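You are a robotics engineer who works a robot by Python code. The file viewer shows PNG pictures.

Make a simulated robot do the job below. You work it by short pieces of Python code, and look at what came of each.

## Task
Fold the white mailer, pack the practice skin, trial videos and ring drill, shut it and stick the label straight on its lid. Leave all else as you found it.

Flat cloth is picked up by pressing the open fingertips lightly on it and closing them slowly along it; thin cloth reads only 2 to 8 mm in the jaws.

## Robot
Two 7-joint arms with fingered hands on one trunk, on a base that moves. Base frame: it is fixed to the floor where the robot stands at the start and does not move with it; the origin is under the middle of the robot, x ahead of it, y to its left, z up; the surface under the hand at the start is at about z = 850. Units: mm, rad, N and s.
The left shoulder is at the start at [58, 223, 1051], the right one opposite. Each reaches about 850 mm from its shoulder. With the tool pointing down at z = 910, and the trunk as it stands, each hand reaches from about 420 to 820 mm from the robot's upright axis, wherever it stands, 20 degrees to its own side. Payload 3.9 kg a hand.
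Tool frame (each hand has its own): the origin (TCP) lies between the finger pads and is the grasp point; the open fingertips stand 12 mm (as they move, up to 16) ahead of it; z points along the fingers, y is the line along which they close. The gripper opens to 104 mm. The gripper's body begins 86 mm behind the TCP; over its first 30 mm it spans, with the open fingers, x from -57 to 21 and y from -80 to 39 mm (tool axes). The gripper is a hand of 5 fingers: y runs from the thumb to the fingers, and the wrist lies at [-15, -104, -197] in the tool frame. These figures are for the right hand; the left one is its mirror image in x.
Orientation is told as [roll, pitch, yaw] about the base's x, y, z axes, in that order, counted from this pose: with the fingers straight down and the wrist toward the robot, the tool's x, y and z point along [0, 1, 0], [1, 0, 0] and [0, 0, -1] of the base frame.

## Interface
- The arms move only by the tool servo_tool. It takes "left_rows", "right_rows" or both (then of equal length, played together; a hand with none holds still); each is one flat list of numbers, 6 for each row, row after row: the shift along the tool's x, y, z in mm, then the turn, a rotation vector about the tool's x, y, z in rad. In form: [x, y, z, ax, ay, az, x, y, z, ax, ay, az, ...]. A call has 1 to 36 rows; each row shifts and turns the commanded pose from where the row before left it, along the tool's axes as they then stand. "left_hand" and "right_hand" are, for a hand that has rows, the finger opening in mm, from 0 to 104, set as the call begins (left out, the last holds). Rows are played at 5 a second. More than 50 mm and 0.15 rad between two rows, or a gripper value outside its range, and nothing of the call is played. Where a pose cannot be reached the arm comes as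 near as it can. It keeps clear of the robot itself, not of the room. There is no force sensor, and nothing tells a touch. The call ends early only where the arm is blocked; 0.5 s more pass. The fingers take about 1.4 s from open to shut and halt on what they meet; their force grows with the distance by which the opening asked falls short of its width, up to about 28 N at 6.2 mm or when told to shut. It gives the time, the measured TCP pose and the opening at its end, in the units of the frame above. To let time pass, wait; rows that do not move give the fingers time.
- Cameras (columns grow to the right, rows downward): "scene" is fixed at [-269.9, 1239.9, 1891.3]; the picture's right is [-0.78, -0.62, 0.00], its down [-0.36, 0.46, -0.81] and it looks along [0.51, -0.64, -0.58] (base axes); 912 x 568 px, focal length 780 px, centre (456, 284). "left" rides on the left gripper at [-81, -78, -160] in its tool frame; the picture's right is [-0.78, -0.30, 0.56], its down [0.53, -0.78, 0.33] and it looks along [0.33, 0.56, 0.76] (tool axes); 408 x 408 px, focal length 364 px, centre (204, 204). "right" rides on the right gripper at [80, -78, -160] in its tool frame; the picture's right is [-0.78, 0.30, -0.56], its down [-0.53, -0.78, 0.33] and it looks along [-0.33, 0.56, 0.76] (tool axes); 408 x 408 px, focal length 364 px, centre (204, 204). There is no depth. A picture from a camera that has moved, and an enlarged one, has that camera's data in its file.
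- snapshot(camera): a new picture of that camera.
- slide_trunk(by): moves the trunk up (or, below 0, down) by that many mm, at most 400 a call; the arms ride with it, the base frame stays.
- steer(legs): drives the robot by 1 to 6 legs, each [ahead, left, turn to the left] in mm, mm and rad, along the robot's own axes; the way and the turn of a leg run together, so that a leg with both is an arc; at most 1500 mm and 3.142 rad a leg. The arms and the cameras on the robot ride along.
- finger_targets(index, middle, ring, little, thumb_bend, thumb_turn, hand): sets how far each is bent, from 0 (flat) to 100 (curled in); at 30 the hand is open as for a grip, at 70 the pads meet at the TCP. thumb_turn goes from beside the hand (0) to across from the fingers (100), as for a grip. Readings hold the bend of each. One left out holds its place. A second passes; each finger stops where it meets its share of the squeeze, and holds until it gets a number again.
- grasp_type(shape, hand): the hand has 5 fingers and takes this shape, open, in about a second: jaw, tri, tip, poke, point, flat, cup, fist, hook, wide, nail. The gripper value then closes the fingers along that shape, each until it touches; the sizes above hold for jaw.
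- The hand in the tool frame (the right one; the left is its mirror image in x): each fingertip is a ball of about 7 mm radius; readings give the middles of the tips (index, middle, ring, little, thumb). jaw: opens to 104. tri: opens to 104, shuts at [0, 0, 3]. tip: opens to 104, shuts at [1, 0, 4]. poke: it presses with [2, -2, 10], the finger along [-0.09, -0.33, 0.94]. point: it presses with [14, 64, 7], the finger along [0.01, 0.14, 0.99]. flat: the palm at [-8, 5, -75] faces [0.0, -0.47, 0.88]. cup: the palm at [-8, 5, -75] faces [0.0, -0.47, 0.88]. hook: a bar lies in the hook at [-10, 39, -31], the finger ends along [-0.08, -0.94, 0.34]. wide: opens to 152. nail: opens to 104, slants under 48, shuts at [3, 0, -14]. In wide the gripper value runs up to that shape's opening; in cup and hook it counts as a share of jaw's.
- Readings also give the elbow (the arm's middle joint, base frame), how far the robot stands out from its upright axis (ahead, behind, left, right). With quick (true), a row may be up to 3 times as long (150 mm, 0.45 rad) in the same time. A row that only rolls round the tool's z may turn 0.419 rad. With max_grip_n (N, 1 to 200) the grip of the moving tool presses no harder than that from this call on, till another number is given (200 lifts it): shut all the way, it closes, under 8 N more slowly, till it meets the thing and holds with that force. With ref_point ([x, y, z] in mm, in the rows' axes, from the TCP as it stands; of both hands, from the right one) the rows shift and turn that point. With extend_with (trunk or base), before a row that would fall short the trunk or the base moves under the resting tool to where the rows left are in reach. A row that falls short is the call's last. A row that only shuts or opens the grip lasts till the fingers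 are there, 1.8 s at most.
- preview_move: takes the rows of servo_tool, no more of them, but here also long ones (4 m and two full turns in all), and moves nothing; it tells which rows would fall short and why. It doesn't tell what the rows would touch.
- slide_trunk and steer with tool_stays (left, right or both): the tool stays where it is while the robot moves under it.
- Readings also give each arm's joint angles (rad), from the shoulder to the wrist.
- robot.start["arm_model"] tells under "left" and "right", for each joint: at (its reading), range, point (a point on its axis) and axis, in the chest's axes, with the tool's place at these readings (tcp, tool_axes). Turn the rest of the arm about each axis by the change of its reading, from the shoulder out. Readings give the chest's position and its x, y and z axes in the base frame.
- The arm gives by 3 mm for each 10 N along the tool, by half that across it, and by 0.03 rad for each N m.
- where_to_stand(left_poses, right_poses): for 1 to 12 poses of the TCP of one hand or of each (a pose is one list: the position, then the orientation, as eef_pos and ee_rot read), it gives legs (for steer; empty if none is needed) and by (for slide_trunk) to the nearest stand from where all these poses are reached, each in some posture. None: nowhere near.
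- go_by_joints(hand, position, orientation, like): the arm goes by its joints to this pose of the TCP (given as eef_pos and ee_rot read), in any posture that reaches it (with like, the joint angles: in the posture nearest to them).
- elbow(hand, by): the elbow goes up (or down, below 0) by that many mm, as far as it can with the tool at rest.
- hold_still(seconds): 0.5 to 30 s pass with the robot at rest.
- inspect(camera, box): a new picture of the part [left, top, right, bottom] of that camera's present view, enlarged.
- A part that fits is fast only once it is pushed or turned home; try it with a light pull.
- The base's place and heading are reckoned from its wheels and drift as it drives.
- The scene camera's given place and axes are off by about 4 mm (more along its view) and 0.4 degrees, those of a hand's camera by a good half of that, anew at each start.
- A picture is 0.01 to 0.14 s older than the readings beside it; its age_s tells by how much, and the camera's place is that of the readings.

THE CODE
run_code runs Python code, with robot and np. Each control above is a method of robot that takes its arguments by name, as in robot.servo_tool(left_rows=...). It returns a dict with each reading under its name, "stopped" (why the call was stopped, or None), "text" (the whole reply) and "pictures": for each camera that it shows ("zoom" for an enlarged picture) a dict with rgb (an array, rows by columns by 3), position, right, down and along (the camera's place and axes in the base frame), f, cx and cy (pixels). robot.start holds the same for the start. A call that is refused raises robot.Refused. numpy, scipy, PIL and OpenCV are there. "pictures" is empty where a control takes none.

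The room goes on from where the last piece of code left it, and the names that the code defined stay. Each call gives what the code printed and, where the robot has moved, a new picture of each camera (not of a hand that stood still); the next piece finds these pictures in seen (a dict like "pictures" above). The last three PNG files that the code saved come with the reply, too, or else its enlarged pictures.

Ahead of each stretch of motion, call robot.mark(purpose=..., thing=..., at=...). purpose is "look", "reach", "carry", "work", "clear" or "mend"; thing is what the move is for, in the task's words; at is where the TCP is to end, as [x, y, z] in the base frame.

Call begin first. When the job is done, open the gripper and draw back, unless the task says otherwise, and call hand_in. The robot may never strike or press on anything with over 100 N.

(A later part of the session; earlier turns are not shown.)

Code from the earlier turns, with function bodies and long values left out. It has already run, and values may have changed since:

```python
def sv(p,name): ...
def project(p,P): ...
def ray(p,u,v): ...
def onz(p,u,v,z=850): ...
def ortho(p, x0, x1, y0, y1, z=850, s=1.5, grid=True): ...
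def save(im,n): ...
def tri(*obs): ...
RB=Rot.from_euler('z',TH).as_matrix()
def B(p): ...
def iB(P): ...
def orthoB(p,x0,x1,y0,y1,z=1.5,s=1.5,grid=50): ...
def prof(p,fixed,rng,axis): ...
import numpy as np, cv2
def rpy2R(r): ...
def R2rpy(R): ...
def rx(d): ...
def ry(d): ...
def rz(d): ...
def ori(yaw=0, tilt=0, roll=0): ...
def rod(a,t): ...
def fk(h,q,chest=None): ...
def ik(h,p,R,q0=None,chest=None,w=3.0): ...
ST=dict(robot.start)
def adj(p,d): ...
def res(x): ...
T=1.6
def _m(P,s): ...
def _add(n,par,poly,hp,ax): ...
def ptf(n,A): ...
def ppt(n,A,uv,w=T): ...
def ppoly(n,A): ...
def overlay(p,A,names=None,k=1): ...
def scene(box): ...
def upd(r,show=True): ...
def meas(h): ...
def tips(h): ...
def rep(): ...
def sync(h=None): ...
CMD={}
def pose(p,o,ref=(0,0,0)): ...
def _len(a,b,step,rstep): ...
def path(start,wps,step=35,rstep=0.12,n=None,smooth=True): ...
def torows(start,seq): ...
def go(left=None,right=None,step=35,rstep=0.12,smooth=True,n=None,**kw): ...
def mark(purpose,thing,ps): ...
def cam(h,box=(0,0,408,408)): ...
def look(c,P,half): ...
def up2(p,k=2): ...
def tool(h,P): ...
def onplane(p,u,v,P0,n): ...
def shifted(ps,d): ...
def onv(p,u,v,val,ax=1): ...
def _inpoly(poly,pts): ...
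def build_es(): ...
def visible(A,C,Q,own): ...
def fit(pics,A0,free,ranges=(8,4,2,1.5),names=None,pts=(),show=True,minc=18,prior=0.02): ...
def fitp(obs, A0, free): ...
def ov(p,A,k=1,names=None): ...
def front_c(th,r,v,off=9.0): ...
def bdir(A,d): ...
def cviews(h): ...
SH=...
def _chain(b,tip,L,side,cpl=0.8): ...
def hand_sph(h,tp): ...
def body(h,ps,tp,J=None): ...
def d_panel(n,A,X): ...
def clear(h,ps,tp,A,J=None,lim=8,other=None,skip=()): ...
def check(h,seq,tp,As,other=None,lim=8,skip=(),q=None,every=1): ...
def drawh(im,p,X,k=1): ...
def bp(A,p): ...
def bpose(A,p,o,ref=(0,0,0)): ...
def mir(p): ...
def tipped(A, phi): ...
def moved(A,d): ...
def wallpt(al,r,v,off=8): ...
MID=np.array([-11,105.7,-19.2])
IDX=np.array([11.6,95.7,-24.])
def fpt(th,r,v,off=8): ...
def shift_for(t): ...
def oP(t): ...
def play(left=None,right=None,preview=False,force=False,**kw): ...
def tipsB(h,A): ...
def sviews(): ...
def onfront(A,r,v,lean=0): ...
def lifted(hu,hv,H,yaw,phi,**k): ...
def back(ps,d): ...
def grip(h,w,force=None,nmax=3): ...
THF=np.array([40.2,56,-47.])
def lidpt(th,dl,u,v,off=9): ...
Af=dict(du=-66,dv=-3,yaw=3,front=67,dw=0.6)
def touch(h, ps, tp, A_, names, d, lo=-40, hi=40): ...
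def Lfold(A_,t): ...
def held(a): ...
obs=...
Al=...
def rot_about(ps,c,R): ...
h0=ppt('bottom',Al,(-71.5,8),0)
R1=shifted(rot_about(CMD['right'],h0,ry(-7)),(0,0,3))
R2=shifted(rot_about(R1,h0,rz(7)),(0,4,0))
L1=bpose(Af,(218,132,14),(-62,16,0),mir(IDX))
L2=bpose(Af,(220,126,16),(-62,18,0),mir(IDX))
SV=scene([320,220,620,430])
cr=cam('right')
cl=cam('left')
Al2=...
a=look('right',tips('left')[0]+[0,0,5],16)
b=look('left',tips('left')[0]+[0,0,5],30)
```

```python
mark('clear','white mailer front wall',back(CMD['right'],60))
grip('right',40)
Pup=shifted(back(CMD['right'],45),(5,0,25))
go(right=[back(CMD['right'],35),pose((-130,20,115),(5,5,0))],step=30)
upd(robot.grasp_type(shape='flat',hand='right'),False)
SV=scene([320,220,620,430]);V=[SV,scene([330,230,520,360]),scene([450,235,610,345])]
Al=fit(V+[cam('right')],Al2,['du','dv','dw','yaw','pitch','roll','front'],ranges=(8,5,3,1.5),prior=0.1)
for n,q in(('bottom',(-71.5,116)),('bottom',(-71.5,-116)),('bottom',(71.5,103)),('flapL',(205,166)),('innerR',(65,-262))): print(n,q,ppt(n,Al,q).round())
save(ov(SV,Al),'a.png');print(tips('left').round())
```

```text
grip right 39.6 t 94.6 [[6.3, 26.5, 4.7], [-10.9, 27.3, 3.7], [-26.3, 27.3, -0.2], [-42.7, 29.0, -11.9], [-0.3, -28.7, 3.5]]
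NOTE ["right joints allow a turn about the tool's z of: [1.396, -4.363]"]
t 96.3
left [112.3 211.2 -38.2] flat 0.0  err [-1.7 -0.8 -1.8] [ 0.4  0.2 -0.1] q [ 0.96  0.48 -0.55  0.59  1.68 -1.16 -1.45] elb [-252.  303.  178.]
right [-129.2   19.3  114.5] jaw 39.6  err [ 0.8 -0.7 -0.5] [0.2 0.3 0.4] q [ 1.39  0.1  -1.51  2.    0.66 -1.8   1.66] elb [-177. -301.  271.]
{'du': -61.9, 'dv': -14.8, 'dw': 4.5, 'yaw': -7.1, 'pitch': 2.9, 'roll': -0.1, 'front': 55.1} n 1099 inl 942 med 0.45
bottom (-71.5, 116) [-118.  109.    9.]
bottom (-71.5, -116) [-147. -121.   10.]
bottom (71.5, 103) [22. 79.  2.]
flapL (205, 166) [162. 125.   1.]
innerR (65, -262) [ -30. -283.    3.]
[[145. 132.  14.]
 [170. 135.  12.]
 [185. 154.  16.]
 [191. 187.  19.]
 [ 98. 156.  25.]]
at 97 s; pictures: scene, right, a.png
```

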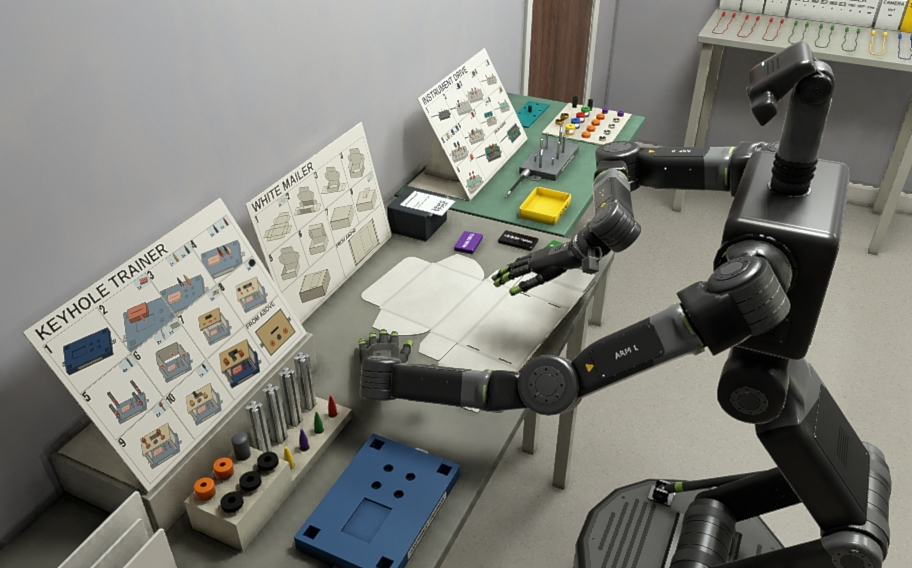

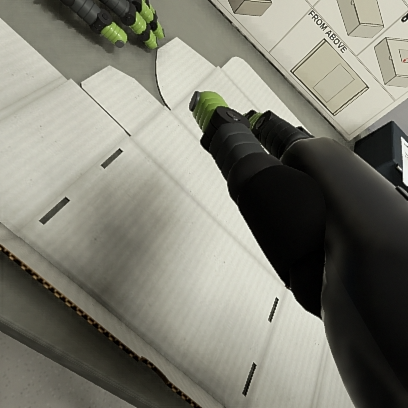

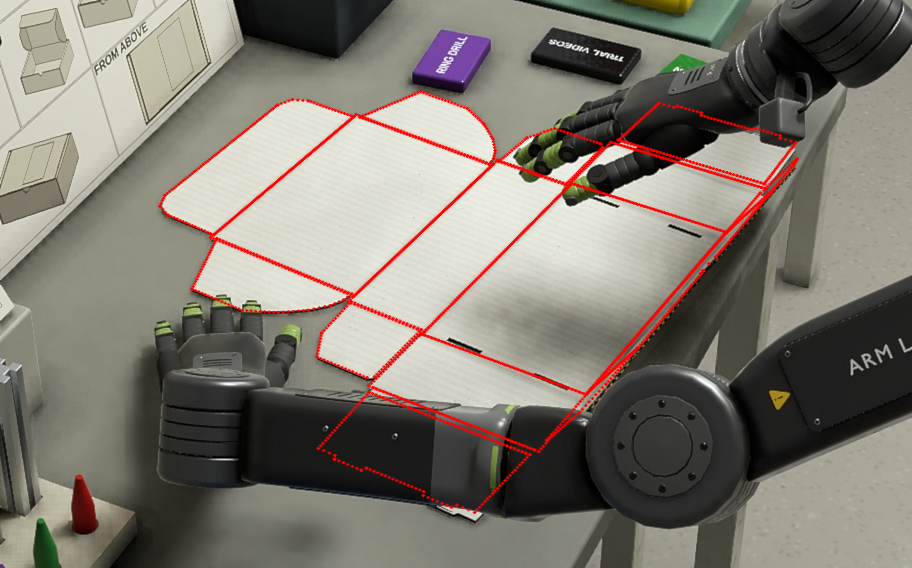

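```python
cr=cam('right')
A=fit(V+[cr],dict(du=-62,dv=-12,yaw=-7,dw=0.6,front=57,back=0,lid=0),['du','dv','yaw','front'],ranges=(8,5,3,1.5))
fit(V+[cr],A,['du','dv','dw','yaw','front','pitch','back','lid'],ranges=(3,1.5))
def swung(A,phi,**k):
    a=dict(A,pitch=phi,back=phi,**k);d=ppt('back',A,(71.5,0),T/2)-ppt('back',a,(71.5,0),T/2);a['du']+=d[0];a['dv']+=d[1];a['dw']=a.get('dw',0)+d[2];return a
phis=[8,20,32,44,54,62]
SW=[swung(A,p) for p in phis]
for o in((-80,-15,10),(-88,-18,10),(-88,-18,-10)):
    Lh=bpose(A,(98,92,6.5),o,mir(IDX));print(o,np.round([(iB(Lh[0]+Lh[1]@mir(t))-[A['du'],A['dv'],0])@rz(A['yaw']) for t in SH['flat']]).tolist())
    check('left',[Lh]*3,'flat',SW[-3:],lim=12,skip=('table','back','lid'))
sq=[onfront(a,42,0,l) for a,l in zip(SW,(0,0,0,-3,-6,-9))]
for s in sq: print(iB(s[0]).round(),np.degrees(R2rpy(s[1])).round())
check('right',[onfront(A,42,0)]+sq,'jaw0',[A]+SW,lim=6,skip=('front',),other=body('left',Lh,'flat',ik('left',*Lh)[2]));
```

```text
{'du': -62.1, 'dv': -14.5, 'yaw': -7.0, 'front': 61.0} n 1260 inl 1179 med 0.38
{'du': -62.0, 'dv': -14.9, 'dw': -0.1, 'yaw': -7.0, 'front': 61.7, 'pitch': -0.4, 'back': 0.1, 'lid': -0.8} n 1251 inl 1176 med 0.35
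(-80, -15, 10) [[98.0, 92.0, 6.0], [123.0, 88.0, 3.0], [142.0, 98.0, 13.0], [157.0, 119.0, 36.0], [59.0, 117.0, 33.0]]
0  [ 1.1  0.6 -1.1  1.2  1.4 -1.3 -1.1] elb [-250.  336.  219.] thumb-bottom:5 idx-earBL:11 mid-earBL:11 ring-earBL:10 cam-earFL:8 ring-flapL:5 thumb-sideL:5
1  [ 1.2  0.6 -1.2  1.2  1.5 -1.2 -1.1] elb [-247.  341.  233.] thumb-bottom:-0 idx-earBL:11 mid-earBL:11 ring-earBL:10 ring-flapL:5 thumb-sideL:-0
2  [ 1.2  0.7 -1.2  1.2  1.5 -1.2 -1.1] elb [-246.  344.  240.] thumb-bottom:-5 idx-earBL:11 mid-earBL:11 ring-earBL:10 ring-flapL:5 thumb-sideL:-5
(-88, -18, 10) [[98.0, 92.0, 6.0], [122.0, 85.0, 3.0], [142.0, 92.0, 13.0], [160.0, 109.0, 36.0], [63.0, 121.0, 35.0]]
0  [ 1.2  0.6 -1.1  1.1  1.4 -1.3 -1.3] elb [-233.  321.  233.] thumb-bottom:10 idx-earBL:11 ring-flapL:9 thumb-sideL:9
1  [ 1.2  0.6 -1.2  1.1  1.5 -1.3 -1.2] elb [-231.  325.  246.] thumb-bottom:5 idx-earBL:11 ring-flapL:9 thumb-sideL:4
2  [ 1.3  0.6 -1.3  1.1  1.5 -1.3 -1.2] elb [-230.  327.  252.] thumb-bottom:0 idx-earBL:11 ring-flapL:9 thumb-sideL:-1
(-88, -18, -10) [[98.0, 92.0, 6.0], [119.0, 85.0, -5.0], [142.0, 92.0, -3.0], [166.0, 110.0, 13.0], [75.0, 121.0, 45.0]]
0 IKERR 2 [ 1.4  0.1 -1.1  0.2  1.5 -1.6 -1.6] elb [-177.  186.  277.] idx-earBL:11 mid-earBL:8 ring-earBL:5 ring-flapL:-1 lit-flapL:4
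1 IKERR 2 [ 1.4  0.1 -1.2  0.2  1.5 -1.6 -1.6] elb [-177.  186.  278.] idx-earBL:11 mid-earBL:8 ring-earBL:5 ring-flapL:-1 lit-flapL:4
2 IKERR 2 [ 1.4  0.1 -1.3  0.2  1.6 -1.6 -1.6] elb [-177.  186.  278.] idx-earBL:11 mid-earBL:8 ring-earBL:5 ring-flapL:-1 lit-flapL:4
[-147.   -4.   61.] [ -0. -21.   5.]
[-131.   -6.   92.] [-0. -9.  5.]
[-109.   -9.  119.] [0. 3. 5.]
[-82. -12. 141.] [-0. 12.  5.]
[-57. -15. 155.] [ 0. 19.  5.]
[-35. -18. 163.] [ 0. 24.  5.]
0  [ 1.5 -0.2 -2.2  2.   0.5 -2.   2.5] elb [-181. -204.  311.] 
1  [ 1.7 -0.1 -2.1  2.   0.7 -1.8  2.4] elb [-175. -227.  347.] 
2  [ 1.8 -0.  -1.9  2.   0.9 -1.6  2.2] elb [-174. -267.  390.] HANDS cam/arm:18
3  [ 1.8  0.1 -1.8  1.9  1.1 -1.5  2. ] elb [-177. -301.  408.] 
4  [ 1.8  0.1 -1.8  1.7  1.3 -1.4  1.7] elb [-179. -315.  413.] 
5  [ 1.8  0.1 -1.7  1.5  1.5 -1.4  1.5] elb [-178. -315.  411.] 
6  [ 1.8  0.1 -1.7  1.4  1.6 -1.4  1.4] elb [-177. -306.  406.]
at 97 s; pictures: 331_zoom.png
```

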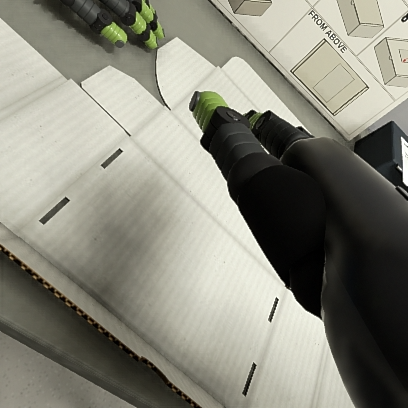

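```python
PT=np.array([14,63,0.])
def ryaw(ps,d): return (ps[0],RB@rz(d)@RB.T@ps[1])
for o in((-85,0,0),(-88,0,-6)):
    Lh=bpose(A,(91,72,6),o,mir(PT));print(o)
    check('left',[Lh]*4,'point',[A]+SW[-3:],lim=15,skip=('table','back'))
Lh=bpose(A,(91,72,6),(-86,0,-3),mir(PT))
sq=[ryaw(onfront(a,43,52,l),7) for a,l in zip([A]+SW,(7,5,2,0,-3,-6,-9))]
for s in sq: print(iB(s[0]).round(),np.degrees(R2rpy(s[1])).round())
check('right',sq,'jaw0',[A]+SW,lim=6,skip=('front',),other=body('left',Lh,'point',ik('left',*Lh)[2]));
```

```text
(-85, 0, 0)
0  [ 1.1  0.4 -1.   0.9  1.7 -1.4 -1.4] elb [-222.  286.  217.] idx-bottom:12
1  [ 1.2  0.5 -1.1  0.9  1.7 -1.4 -1.4] elb [-220.  290.  225.] idx-bottom:12
2  [ 1.2  0.5 -1.1  0.9  1.8 -1.4 -1.4] elb [-219.  291.  228.] idx-bottom:12 cam-earFL:4
3  [ 1.2  0.5 -1.1  0.9  1.8 -1.4 -1.4] elb [-219.  292.  229.] idx-bottom:12 cam-earFL:7
(-88, 0, -6)
0  [ 1.2  0.3 -1.1  0.5  1.7 -1.5 -1.5] elb [-198.  243.  238.] idx-bottom:12
1  [ 1.3  0.3 -1.1  0.5  1.8 -1.5 -1.5] elb [-197.  245.  243.] idx-bottom:12
2  [ 1.3  0.3 -1.2  0.5  1.8 -1.5 -1.5] elb [-196.  246.  244.] idx-bottom:12
3  [ 1.3  0.3 -1.2  0.5  1.8 -1.5 -1.5] elb [-196.  246.  245.] idx-bottom:12 cam-earFL:8
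[-147.   48.   39.] [  0. -22.  12.]
[-141.   48.   61.] [  0. -16.  12.]
[-125.   46.   93.] [ 0. -7. 12.]
[-103.   43.  120.] [ 0.  3. 12.]
[-76.  40. 142.] [ 0. 12. 12.]
[-50.  36. 156.] [-0. 19. 12.]
[-28.  34. 164.] [-0. 24. 12.]
0  [ 0.4 -0.1 -1.2  1.9 -0.6 -1.7  1. ] elb [-365. -232.   44.] 
1  [ 0.4 -0.2 -1.1  1.9 -0.6 -1.8  0.9] elb [-373. -203.   48.] 
2  [ 0.6 -0.2 -1.   1.9 -0.3 -2.   0.9] elb [-306. -201.   88.] 
3 IKERR 9 [ 0.6 -0.4 -0.7  1.7 -0.3 -2.   0.7] elb [-316. -152.  102.] 
4 IKERR 28 [ 0.8 -0.4 -0.6  1.5 -0.1 -2.   0.7] elb [-272. -154.  142.] 
5  [ 1.6  0.  -1.5  1.4  1.3 -1.6  1.3] elb [-170. -268.  348.] 
6  [ 1.7 -0.  -1.6  1.2  1.5 -1.5  1.2] elb [-174. -255.  387.]
at 97 s; pictures: none, as the robot has not moved
```

```python
G=sq[0]
ok=play(right=path(CMD['right'],[back(G,66)],n=5)+path(back(G,66),[G],n=4)+path(G,sq[1:],n=12),preview=True)
Lhov=shifted(Lh,(0,0,45))
check('left',path(CMD['left'],[shifted(CMD['left'],(-10,0,45)),Lhov],n=7),'flat',A,lim=10)
play(left=path(CMD['left'],[shifted(CMD['left'],(-10,0,45)),Lhov],n=7)+[Lh],preview=True)
```

```text
PREVIEW: every row is in reach

0  [ 0.9  0.5 -0.5  0.8  1.6 -1.2 -1.3] elb [-264.  321.  177.] 
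1  [ 1.   0.6 -0.6  0.8  1.6 -1.3 -1.3] elb [-259.  324.  187.] 
2  [ 1.   0.6 -0.7  0.8  1.7 -1.3 -1.3] elb [-249.  323.  203.] 
3  [ 1.1  0.6 -0.8  0.8  1.7 -1.4 -1.3] elb [-240.  321.  218.] 
4  [ 1.2  0.5 -0.9  0.8  1.8 -1.4 -1.3] elb [-230.  316.  232.] 
5  [ 1.2  0.5 -1.1  0.8  1.8 -1.4 -1.3] elb [-220.  305.  245.] 
6  [ 1.3  0.5 -1.2  0.8  1.8 -1.4 -1.3] elb [-208.  288.  256.] 
PREVIEW: every row is in reach
at 97 s; pictures: scene
```

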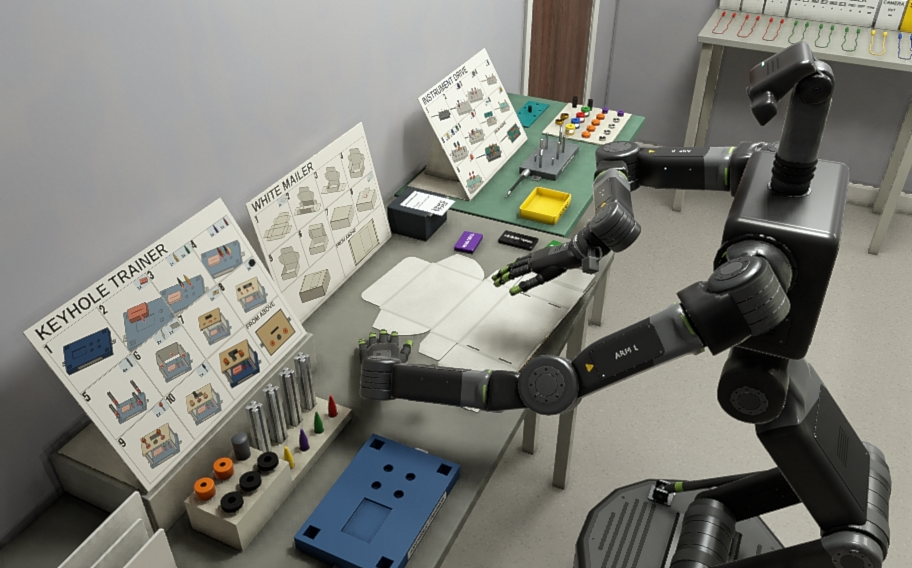

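```python
mark('reach','white mailer back wall',Lh)
upd(robot.grasp_type(shape='jaw',hand='right'),False)
go(left=[shifted(CMD['left'],(-10,0,45)),Lhov],right=[back(G,66)],rh=44,n=8)
upd(robot.grasp_type(shape='point',hand='left'),False)
play(left=path(CMD['left'],[shifted(Lh,(0,0,10))],n=5),right=path(CMD['right'],[G],n=5))
for h in('left','right'): print(ST[h+'_fingertips'],tipsB(h,A))
```

```text
NOTE ["left joints allow a turn about the tool's z of: [0.349, -3.665]", "right joints allow a turn about the tool's z of: [0.873, -1.92]"]
t 100.3
left [ 55.1 104.9  47.9] flat 95.8  err [ 0.7 -3.1 -2.4] [ 0.3  0.  -0.1] q [ 1.17  0.38 -0.8   0.84  1.51 -1.59 -1.3 ] elb [-214.  267.  224.]
right [-172.5   49.    99.7] jaw 44.6  err [-0.4  0.5 -0.5] [ 0.6 -0.   0.1] q [ 1.47 -0.15 -1.83  2.03  0.48 -2.01  2.08] elb [-182. -217.  295.]
NOTE ["left joints allow a turn about the tool's z of: [0.349, -3.665]", "right joints allow a turn about the tool's z of: [0.873, -2.094]"]
t 102.7
left [ 53.3 107.4  12.7] point 96.1  err [-1.1 -0.6 -2.6] [0.1 0.2 0. ] q [ 1.13  0.36 -0.81  0.78  1.5  -1.55 -1.37] elb [-215.  262.  211.]
right [-147.9   50.2   38.7] jaw 44.6  err [-0.5  1.8 -0.3] [0.3 0.1 0.3] q [ 1.16 -0.06 -1.78  1.91  0.12 -1.93  1.83] elb [-206. -245.  199.]
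[[-13.5, 61.8, -0.5], [9.9, -8.8, -57.0], [23.9, -9.6, -61.8], [37.1, -8.9, -66.6], [-18.0, 30.8, -27.3]] [[90, 72, 14], [112, 145, 69], [126, 146, 73], [140, 147, 77], [85, 103, 41]]
[[6.1, 28.7, 4.1], [-10.4, 29.9, 4.1], [-27.3, 29.6, -0.6], [-42.2, 31.8, -12.2], [-0.4, -29.4, 3.0]] [[-66, 63, 46], [-63, 47, 46], [-63, 30, 50], [-63, 15, 62], [-119, 50, 25]]
at 103 s; pictures: scene, right, left
```

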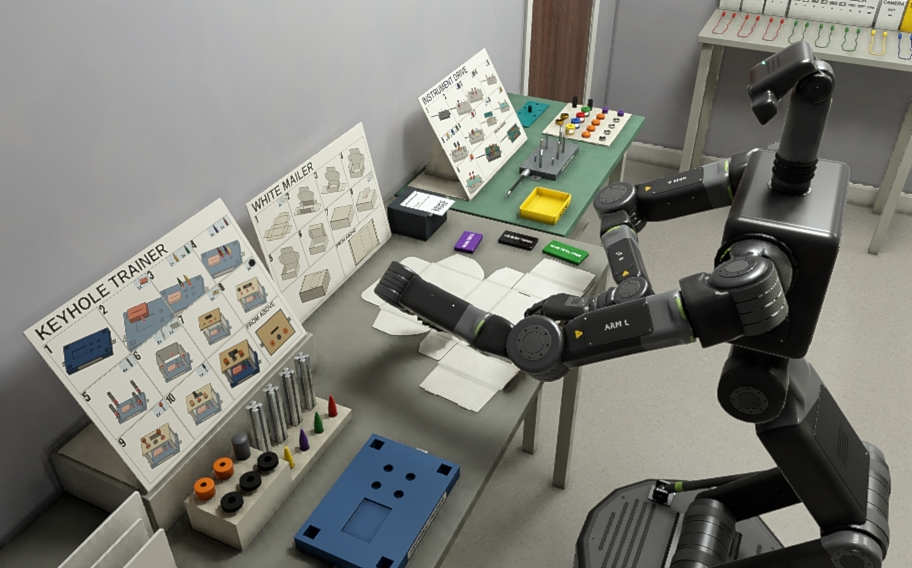

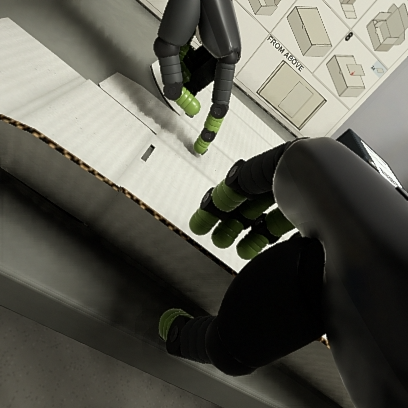

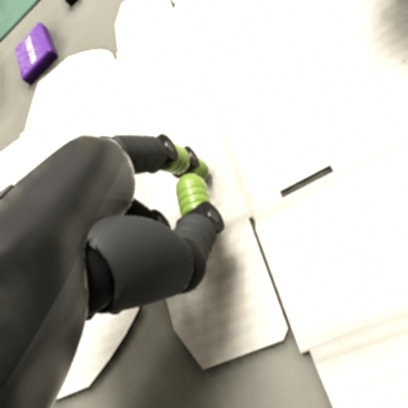

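```python
SH['point']=[[13.5,61.8,-0.5],[-9.9,-8.8,-57],[-23.9,-9.6,-61.8],[-37,-9,-66.6],[18,30.8,-27.3]];PT=np.array(SH['point'][0])
CMD['left']=shifted(CMD['left'],(-0.5,-1.0,-1.8))
mark('work','white mailer back wall',sq[-1])
play(left=[shifted(CMD['left'],(0,0,-4)),shifted(CMD['left'],(0,0,-8))])
grip('right',0,20)
go(right=sq[1:],n=13)
for h in('left','right'): print(ST[h+'_fingertips'],tipsB(h,A))
SV=scene([320,190,620,400]);V=[SV,scene([330,230,520,360]),scene([450,205,610,345])]
Aw=fit(V+[cam('left')],SW[-1],['du','dv','dw','yaw','pitch','back'],ranges=(15,8,4,2),prior=0.1)
save(ov(SV,Aw),'a.png')
```

```text
NOTE ["left joints allow a turn about the tool's z of: [0.349, -3.665]"]
t 103.3
left [ 52.4 107.    7.5] point 0.0  err [-1.4 -0.1  2. ] [ 0.   0.1 -0. ] q [ 1.12  0.35 -0.81  0.77  1.5  -1.54 -1.38] elb [-215.  263.  206.]
right [-148.1   50.4   39. ] jaw 44.6  err [-0.7  1.9  0. ] [0.4 0.  0.3] q [ 1.17 -0.06 -1.78  1.91  0.12 -1.93  1.84] elb [-206. -245.  199.]
grip right 0.0 t 105.4 [[6.1, 6.4, 4.1], [-10.9, 5.0, 2.5], [-28.3, 2.9, 0.9], [-43.0, 4.0, -12.4], [0.6, -10.2, 3.5]]
NOTE ["right joints allow a turn about the tool's z of: [0.873, -1.745]"]
t 108.7
left [ 54.4 104.7   8.9] point 96.2  err [ 0.5 -2.3  3.4] [-0.7  0.2  0.2] q [ 1.12  0.36 -0.8   0.77  1.5  -1.54 -1.38] elb [-215.  259.  207.]
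right [-27.9  33.5 164.7] jaw 0.0  err [ 0.3 -0.2  1. ] [0.6 0.3 0.5] q [ 1.56 -0.04 -1.33  1.16  1.23 -1.68  1.15] elb [-171. -253.  329.]
[[-14.7, 62.2, 0.1], [9.9, -8.8, -57.0], [23.9, -9.6, -61.8], [37.1, -8.9, -66.6], [-18.0, 30.8, -27.3]] [[91, 69, 10], [113, 143, 65], [128, 145, 69], [141, 145, 73], [87, 101, 38]]
[[3.4, 4.3, 4.3], [-11.2, 3.8, 2.8], [-28.1, 2.2, 1.0], [-43.5, 3.6, -12.7], [0.0, -8.0, 2.6]] [[30, 56, 159], [32, 41, 160], [33, 24, 163], [42, 10, 174], [20, 51, 166]]
{'du': -26.0, 'dv': -18.5, 'dw': 67.1, 'yaw': -7.2, 'pitch': 62.0, 'back': 61.6} n 947 inl 797 med 0.4
at 109 s; pictures: scene, right, left, a.png
```

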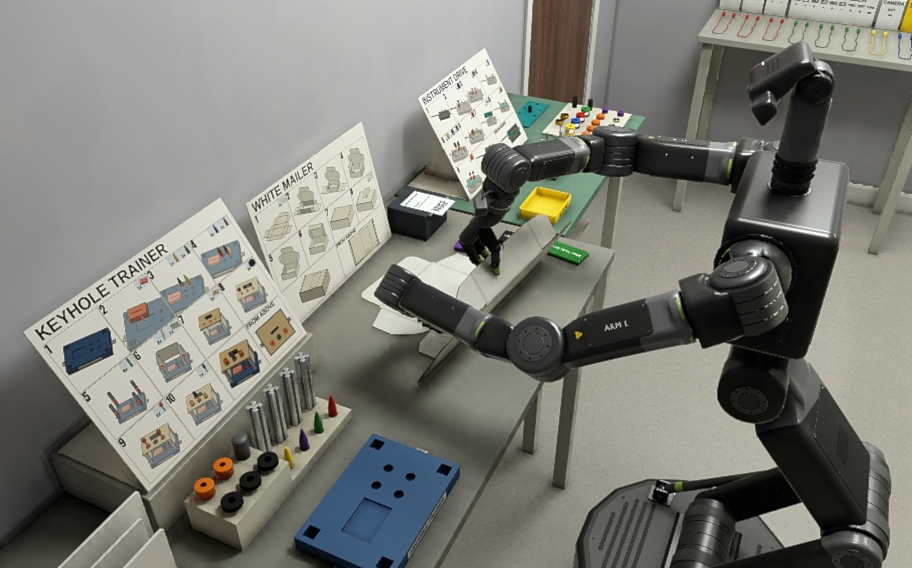

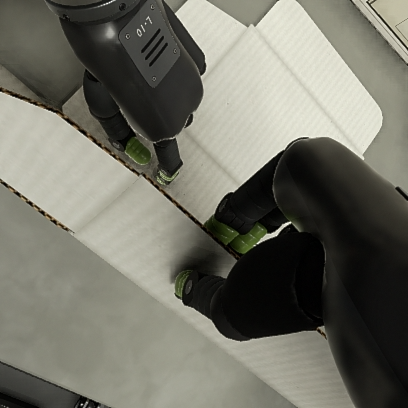

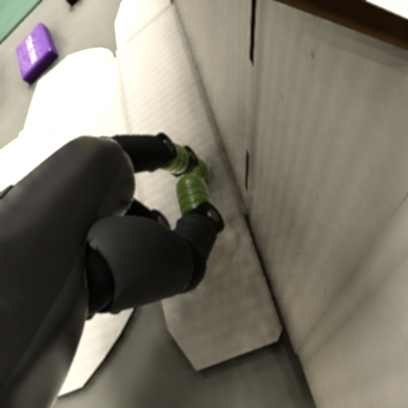

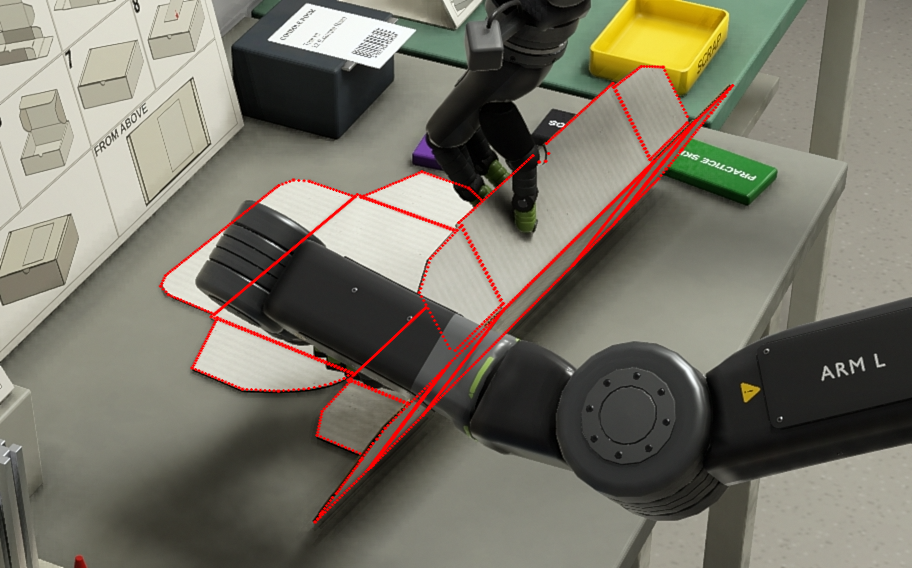

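```python
sR1=path(CMD['right'],[sq[5],sq[4],sq[3]],n=6)
Lout=bpose(A,(150,215,75),(-62,5,0),mir(PT))
sL=[CMD['left']]*5+path(CMD['left'],[shifted(CMD['left'],(0,3,25)),bpose(A,(112,130,60),(-76,2,0),mir(PT)),Lout],n=7)
sR=sR1+[sR1[-1]]*3+path(sR1[-1],[sq[2],sq[1],shifted(sq[0],(0,0,0.5))],n=7)
As=[swung(A,p) for p in(57,52,47,42,37,32,32,32,32)]+[dict(swung(A,p),back=28) for p in(27,23,18,13,9,4,0)]
check('left',sL+[sL[-1]]*4,'point',As,lim=10,skip=('table',),every=2)
mark('work','white mailer back wall',sq[0])
play(left=sL,right=sR)
SV=scene([320,190,620,420]);V=[SV,scene([330,200,520,340]),scene([450,215,610,345])]
for b0 in(15,25,33): A1=fit(V+[cam('left')],dict(A,back=b0),['du','dv','yaw','back','lid'],ranges=(12,6,3,1.5),prior=0.1)
sv(SV,'a.png')
```

```text
0  [ 1.2  0.4 -1.   0.7  1.7 -1.5 -1.4] elb [-211.  270.  224.] idx-back:-3 cam-earFL:5
2  [ 1.2  0.4 -1.2  0.7  1.8 -1.4 -1.4] elb [-210.  275.  234.] idx-back:-3
4  [ 1.2  0.4 -1.2  0.7  1.8 -1.4 -1.4] elb [-209.  275.  235.] idx-back:-3
6  [ 1.3  0.5 -1.2  0.9  1.8 -1.4 -1.3] elb [-217.  303.  250.] 
8  [ 1.3  0.6 -1.1  0.8  1.8 -1.4 -1.3] elb [-229.  326.  254.] 
10  [ 1.3  0.6 -1.   0.7  1.8 -1.4 -1.3] elb [-230.  330.  258.] 
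12  [ 1.3  0.6 -1.   0.6  1.8 -1.4 -1.3] elb [-227.  326.  260.] 
14  [ 1.3  0.6 -0.9  0.6  1.8 -1.4 -1.3] elb [-227.  325.  260.] 
15  [ 1.3  0.6 -0.9  0.6  1.8 -1.4 -1.3] elb [-227.  325.  260.] 
NOTE ["left joints allow a turn about the tool's z of: [0.175, -3.142]", "right joints allow a turn about the tool's z of: [0.873, -2.094]"]
t 112.5
left [101.9 240.6  70.8] point 0.0  err [-1.8 -2.2  1.7] [ 0.  -0.4 -0. ] q [ 1.2   0.55 -0.69  0.67  1.54 -1.45 -1.29] elb [-228.  319.  243.]
right [-147.1   48.1   40.8] jaw 0.0  err [ 0.2 -0.4  1.3] [-0.   0.   0.3] q [ 1.2  -0.06 -1.81  1.91  0.16 -1.93  1.87] elb [-200. -249.  212.]
{'du': -66.1, 'dv': -18.5, 'yaw': -8.4, 'back': 20.5, 'lid': -1.2} n 946 inl 819 med 0.46
{'du': -66.1, 'dv': -18.5, 'yaw': -8.4, 'back': 20.5, 'lid': -1.1} n 940 inl 806 med 0.46
{'du': -65.9, 'dv': -18.1, 'yaw': -8.4, 'back': 20.8, 'lid': 11.2} n 613 inl 543 med 0.4
at 112 s; pictures: scene, right, left, a.png
```

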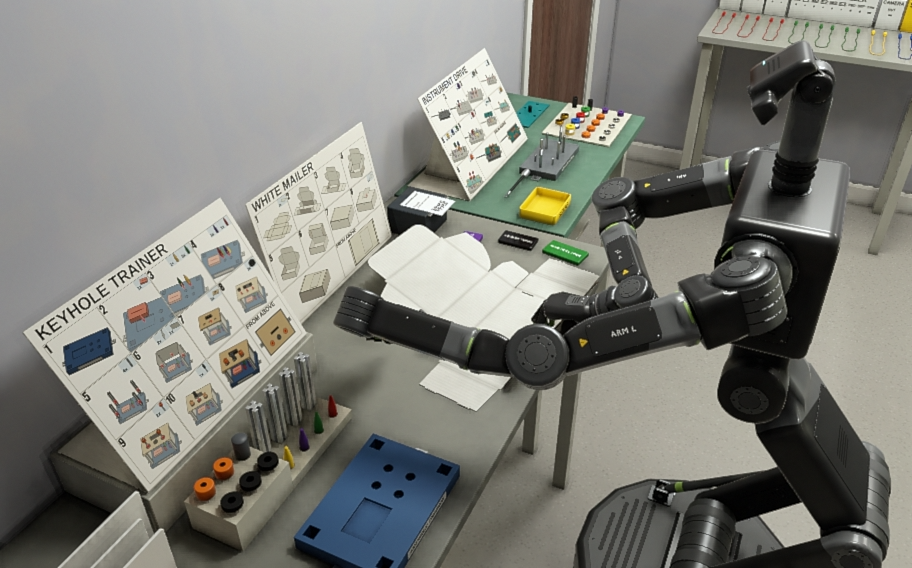

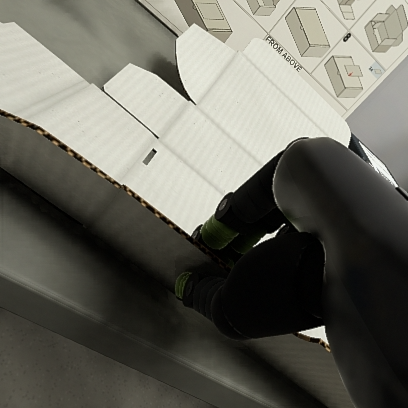

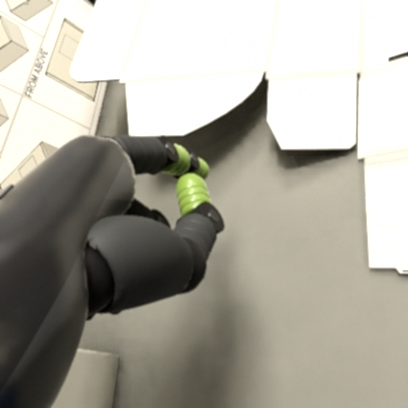

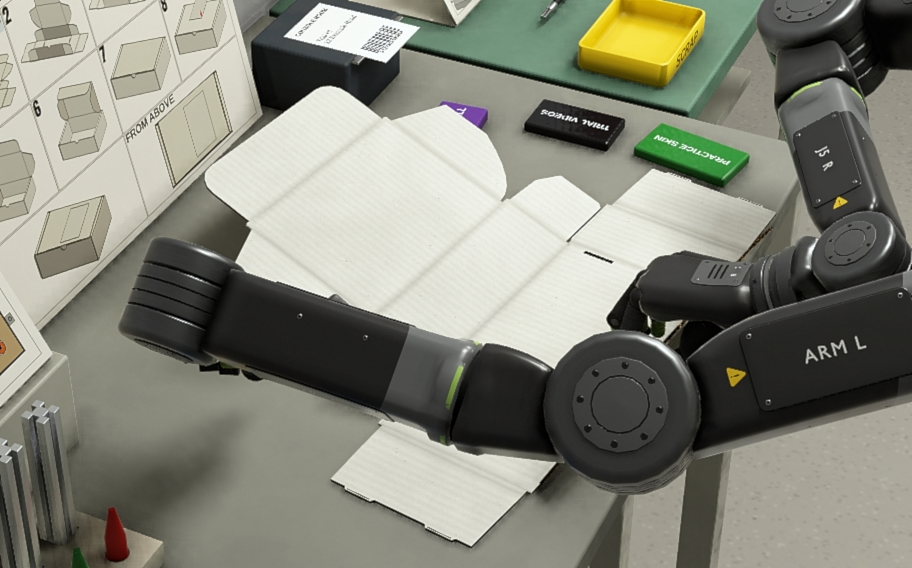

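```python
A=dict(du=-66.1,dv=-18.5,yaw=-8.4,dw=0.6,front=61,back=20.5,lid=-1)
SH['flat'][4]=[40.2,56,-47]
def Lfold(A_,t,vtip=105):
    a=dict(A_,back=t,lid=np.interp(t,[20,50],[0,13]),flapL=np.interp(t,[20,45],[0,17]));R,tt=ptf('lid',a)
    p=R@np.array([np.interp(t,[20,70],[188,212]),vtip,-5])+tt
    ps=pose(p,(A_['yaw']+np.interp(t,[20,45,70,95],[-56,-63,-74,-80]),np.interp(t,[20,75],[16,8]),np.interp(t,[20,45,95],[12,15,5])),mir(THF))
    X=body('left',ps,'flat')
    for s in np.arange(-60,40,0.5):
        Y=X.copy();Y[:,:3]+=R[:,2]*s
        if min(d_panel(n,a,Y).min() for n in('lid','flapL'))<=0: break
    return shifted(ps,R[:,2]*s),a
Rb=bpose(A,(60,75,6.5),(14,-3,0),MID);XR=body('right',Rb,'flat',ik('right',*Rb)[2])
check('right',[Rb],'flat',dict(A,back=113,lid=13),lim=12)
ths=[20,30,41,52,64,76,88,100,113]
sq=[Lfold(A,t,112) for t in ths]
check('left',[s[0] for s in sq],'flat',[s[1] for s in sq],other=XR,lim=6);
for s in sq: print(iB(s[0][0]+s[0][1]@mir(THF)).round())
```

```text
0  [ 1.3  0.  -1.7  1.7  0.6 -1.5  1.6] elb [-189. -278.  228.] idx-bottom:2 mid-bottom:-3 ring-bottom:2 mid-back:0 ring-back:1 lit-back:9 arm-tuck:-1 idx-table:4 mid-table:-1 ring-table:3
0 IKERR 5 [ 1.2  0.2 -0.5  0.2  1.6 -1.  -1.8] elb [-197.  210.  219.] palm-flapL:-0 idx-table:-7 mid-table:-7 ring-table:-1 thumb-table:-6 HANDS arm/cam:19
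1  [ 1.2  0.2 -0.5  0.3  1.5 -1.1 -1.7] elb [-201.  225.  219.] thumb-flapL:4 palm-flapL:-0
2  [ 1.1  0.4 -0.6  0.7  1.5 -1.1 -1.5] elb [-218.  262.  204.] thumb-flapL:-0 palm-flapL:0
3  [ 1.1  0.4 -0.7  0.8  1.5 -1.2 -1.4] elb [-225.  286.  210.] thumb-lid:5 thumb-flapL:-0 palm-flapL:5
4  [ 1.1  0.5 -0.8  0.9  1.6 -1.3 -1.3] elb [-227.  304.  224.] thumb-lid:1 thumb-flapL:-0
5  [ 1.2  0.6 -0.9  1.   1.7 -1.3 -1.3] elb [-233.  322.  236.] thumb-lid:1 thumb-flapL:-0
6  [ 1.2  0.6 -0.9  1.1  1.8 -1.3 -1.3] elb [-244.  340.  238.] thumb-lid:1 thumb-flapL:-0
7  [ 1.1  0.7 -1.   1.2  1.8 -1.3 -1.2] elb [-260.  360.  236.] thumb-lid:1 thumb-flapL:-0
8  [ 1.1  0.8 -1.   1.4  1.9 -1.3 -1.2] elb [-284.  381.  228.] thumb-lid:1 thumb-flapL:-0
[143.  64.   3.]
[141.  64.  38.]
[125.  66.  77.]
[101.  70. 107.]
[ 73.  74. 129.]
[ 46.  78. 140.]
[ 17.  82. 142.]
[-12.  87. 138.]
[-42.  91. 127.]
at 112 s; pictures: none, as the robot has not moved
```

```python
ths=[20,25,31,38,46,56,67,78,89,99,107,114]
def LF(A_,t): return Lfold(A_,t,np.interp(t,[20,46],[172,110]))
sq=[LF(A,t) for t in ths[:5]]
check('left',[s[0] for s in sq],'flat',[s[1] for s in sq],lim=9);
for s in sq: print(iB(s[0][0]+s[0][1]@mir(THF)).round(),iB(s[0][0]+s[0][1]@mir(MID)).round())
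mark('clear','white mailer front wall',back(CMD['right'],60))
grip('right',36)
go(right=[back(CMD['right'],35),bpose(A,(-80,50,108),(10,5,0))],step=30)
for h in('right','left'): upd(robot.grasp_type(shape='flat',hand=h),False)
SV=scene([320,190,620,420]);V=[SV,scene([330,200,520,340]),scene([450,215,610,345])]
A1=fit(V,A,['du','dv','yaw','back','front','pitch','dw'],ranges=(12,6,3,1.5),prior=0.1)
save(ov(SV,A1),'a.png')
```

```text
0  [ 1.2  0.3 -0.5  0.2  1.6 -1.1 -1.8] elb [-203.  249.  229.] idx-flapL:-0 mid-flapL:9 thumb-flapL:4
1  [ 1.1  0.3 -0.5  0.4  1.5 -1.1 -1.7] elb [-208.  253.  219.] idx-flapL:2 thumb-flapL:-0
2  [ 1.1  0.3 -0.5  0.5  1.5 -1.1 -1.6] elb [-216.  261.  207.] idx-flapL:4 thumb-flapL:-0
3  [ 1.1  0.4 -0.6  0.7  1.5 -1.1 -1.5] elb [-221.  269.  203.] idx-flapL:6 thumb-flapL:-0 palm-flapL:3
4  [ 1.1  0.4 -0.6  0.8  1.5 -1.1 -1.4] elb [-223.  275.  203.] thumb-lid:9 thumb-flapL:-0 palm-flapL:2
[138. 125.  42.] [209.  98.  40.]
[136. 113.  49.] [207.  85.  46.]
[131. 100.  62.] [201.  69.  59.]
[124.  84.  76.] [193.  51.  74.]
[114.  66.  92.] [182.  31.  89.]
grip right 37.1 t 114.1 [[5.9, 25.3, 4.3], [-10.5, 24.9, 3.7], [-26.8, 25.8, -0.4], [-41.8, 27.7, -11.4], [-0.1, -25.8, 2.9]]
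NOTE ["right joints allow a turn about the tool's z of: [1.396, -4.363]"]
t 115.3
left [102.2 240.7  70.7] point 0.0  err [-1.5 -2.1  1.6] [ 0.  -0.4 -0. ] q [ 1.2   0.55 -0.69  0.68  1.54 -1.45 -1.29] elb [-232.  320.  242.]
right [-137.4   42.7  108.5] jaw 37.2  err [0.6 0.  0.5] [ 0.5 -0.1  0.2] q [ 1.33  0.01 -1.5   1.94  0.6  -1.88  1.69] elb [-184. -268.  254.]
{'du': -67.7, 'dv': -14.7, 'yaw': -11.3, 'back': 23.3, 'front': 67.9, 'pitch': 1.6, 'dw': 12.0} n 126 inl 99 med 0.44
at 117 s; pictures: scene, right, left, a.png
```

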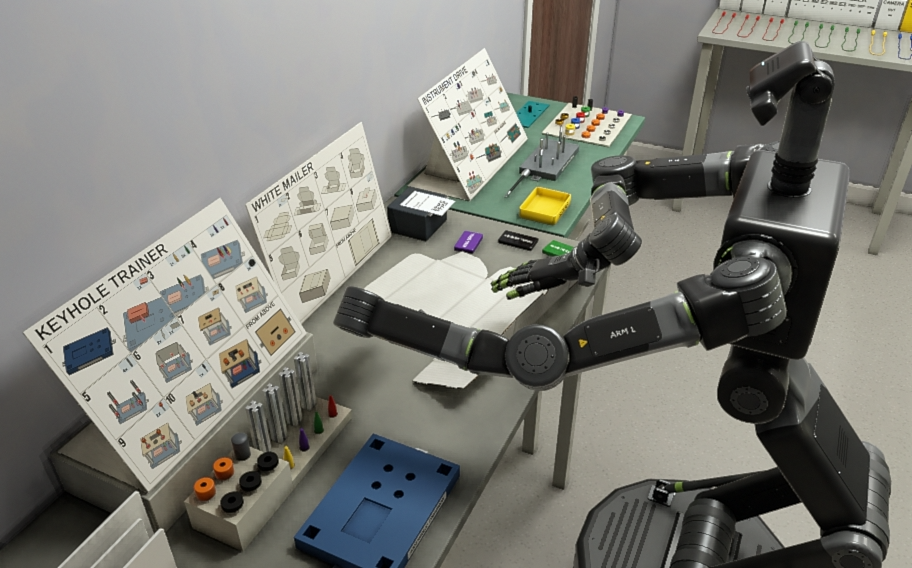

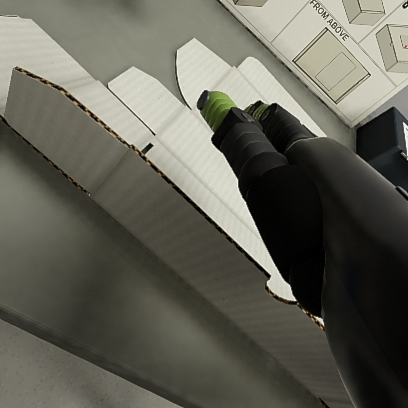

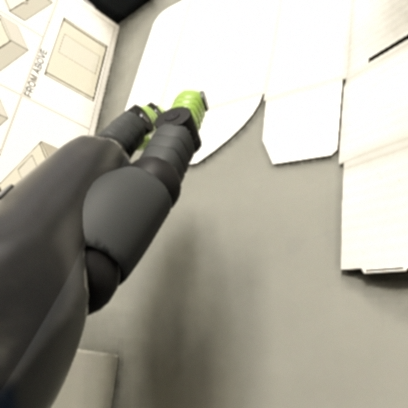

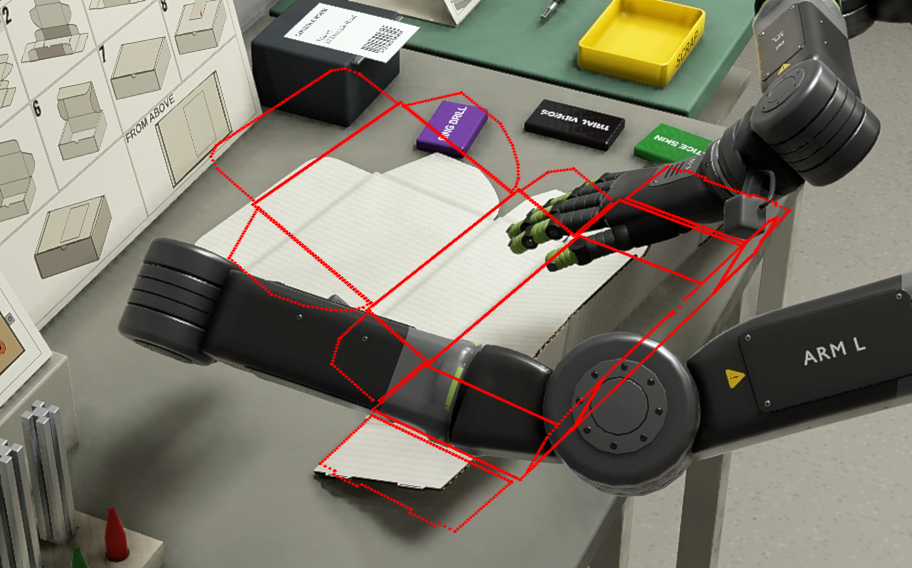

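```python
cr=cam('right');cl=cam('left')
Aw=fit(V+[cr,cl],dict(swung(dict(A,lid=0),23),front=60),['du','dv','dw','yaw','pitch','back','front'],ranges=(15,8,4,2),prior=0.1)
save(ov(SV,Aw),'a.png')
print(clear('right',meas('right'),'flat',Aw,lim=25),tips('right').round())
hb=ppt('bottom',Aw,(71.5,0),0);print(hb)
A=dict(A,yaw=Aw['yaw'],back=Aw['back'],front=Aw['front'],lid=0);d=hb-ppt('bottom',A,(71.5,0),0);A['du']+=d[0];A['dv']+=d[1];print(A)
```

```text
{'du': -54.2, 'dv': -17.8, 'dw': 25.6, 'yaw': -10.1, 'pitch': 20.6, 'back': 20.3, 'front': 63.4} n 853 inl 713 med 0.41
[] [[-44.  58. 141.]
 [-34.  35. 135.]
 [-40.  14. 140.]
 [-65. -11. 149.]
 [-87.  87. 160.]]
[ 11.6520029  -29.52155004   0.48379927]
{'du': np.float64(-58.74163797899104), 'dv': np.float64(-16.992171596835583), 'yaw': np.float64(-10.092395757647216), 'dw': 0.6, 'front': np.float64(63.42083166981512), 'back': np.float64(20.322692887159302), 'lid': 0}
at 117 s; pictures: a.png
```

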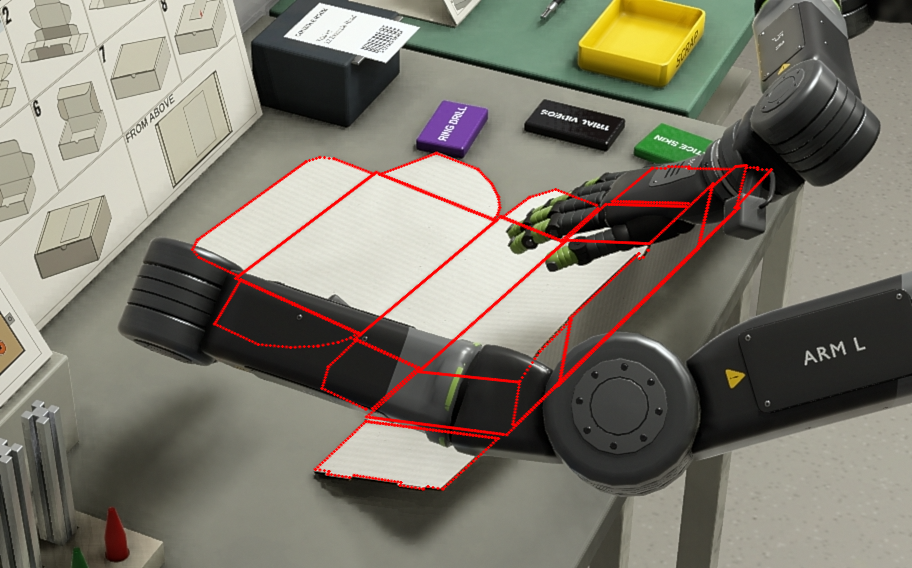

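```python
WR=[bpose(A,(10,74,70),(14,-14,0),MID),bpose(A,(22,75,27),(14,-16,0),MID),bpose(A,(34,75,10),(14,-12,0),MID),bpose(A,(48,75,8.5),(14,-7,0),MID),bpose(A,(60,75,6),(14,-3,0),MID)]
check('right',WR,'flat',[Aw,Aw,A,A,A],lim=12)
l0=LF(A,20)[0];print(iB(l0[0]+l0[1]@mir(IDX)))
hd=RB.T@l0[1][:,1];hd[2]=0;hd/=np.linalg.norm(hd)
Lpre=shifted(l0,-hd*52+[0,0,-6])
check('left',path(CMD['left'],[shifted(Lpre,(0,0,35)),Lpre],n=4),'flat',A,lim=14)
mark('reach','white mailer back wall',WR[-1])
play(right=path(CMD['right'],WR[:2],n=6)+path(WR[1],WR[2:],n=6),left=path(CMD['left'],[shifted(Lpre,(0,0,35)),Lpre],n=9))
SV=scene([320,190,620,420]);V=[SV,scene([330,200,520,340]),scene([450,215,610,345])]
A1=fit(V,A,['du','dv','yaw','back','front'],ranges=(12,6,3,1.5),prior=0.1)
save(ov(SV,A1),'a.png');print(ST['right_fingertips'],tipsB('right',A1),tipsB('left',A1))
```

```text
0  [ 1.6 -0.  -1.7  1.7  1.1 -1.5  1.7] elb [-170. -261.  330.] idx-front:10 thumb-front:-1 thumb-earFL:5
1  [ 1.5 -0.  -1.7  1.6  1.1 -1.4  1.6] elb [-172. -260.  307.] idx-bottom:1 mid-bottom:-1 ring-bottom:4 idx-front:11 thumb-front:-14 palm-front:-11 thumb-earFL:9
2  [ 1.4 -0.  -1.7  1.6  0.9 -1.4  1.7] elb [-175. -263.  281.] idx-bottom:7 mid-bottom:1 ring-bottom:6 idx-table:9 mid-table:2 ring-table:8
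3  [ 1.4  0.  -1.7  1.6  0.8 -1.4  1.7] elb [-179. -267.  262.] idx-bottom:5 mid-bottom:-1 ring-bottom:4 idx-table:6 mid-table:1 ring-table:6
4  [ 1.3  0.  -1.7  1.6  0.7 -1.5  1.7] elb [-184. -271.  243.] idx-bottom:2 mid-bottom:-3 ring-bottom:1 mid-back:4 ring-back:8 idx-table:3 mid-table:-2 ring-table:3
[195.06920484  92.2697122   36.92719852]
0  [ 1.3  0.4 -0.7  0.4  1.6 -1.4 -1.5] elb [-206.  288.  261.] 
1 IKERR 3 [ 1.3  0.4 -0.6  0.2  1.6 -1.3 -1.7] elb [-196.  266.  268.] 
2 IKERR 4 [ 1.3  0.4 -0.5  0.2  1.6 -1.2 -1.8] elb [-200.  266.  252.] 
3 IKERR 11 [ 1.2  0.3 -0.5  0.1  1.5 -1.2 -1.9] elb [-203.  263.  239.] wrist-cones:6
PREVIEW: left hand would fall short: row 7, 8, 9 (row 7: the arm is stretched; short by 11.0 mm and 0.017 rad; the last pose is in reach with the trunk moved by -150.0 mm; with extend_with the robot looks for a place from which the rows are in reach)

Traceback (most recent call last):
  File "code81", line 9, in <module>
    play(right=path(CMD['right'],WR[:2],n=6)+path(WR[1],WR[2:],n=6),left=path(CMD['left'],[shifted(Lpre,(0,0,35)),Lpre],n=9))
    ~~~~^^^^^^^^^^^^^^^^^^^^^^^^^^^^^^^^^^^^^^^^^^^^^^^^^^^^^^^^^^^^^^^^^^^^^^^^^^^^^^^^^^^^^^^^^^^^^^^^^^^^^^^^^^^^^^^^^^^^^
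  File "code51", line 11, in play
    if not preview: raise RuntimeError('not in reach; nothing moved')
                    ^^^^^^^^^^^^^^^^^^^^^^^^^^^^^^^^^^^^^^^^^^^^^^^^^
RuntimeError: not in reach; nothing moved
at 117 s; pictures: scene
```

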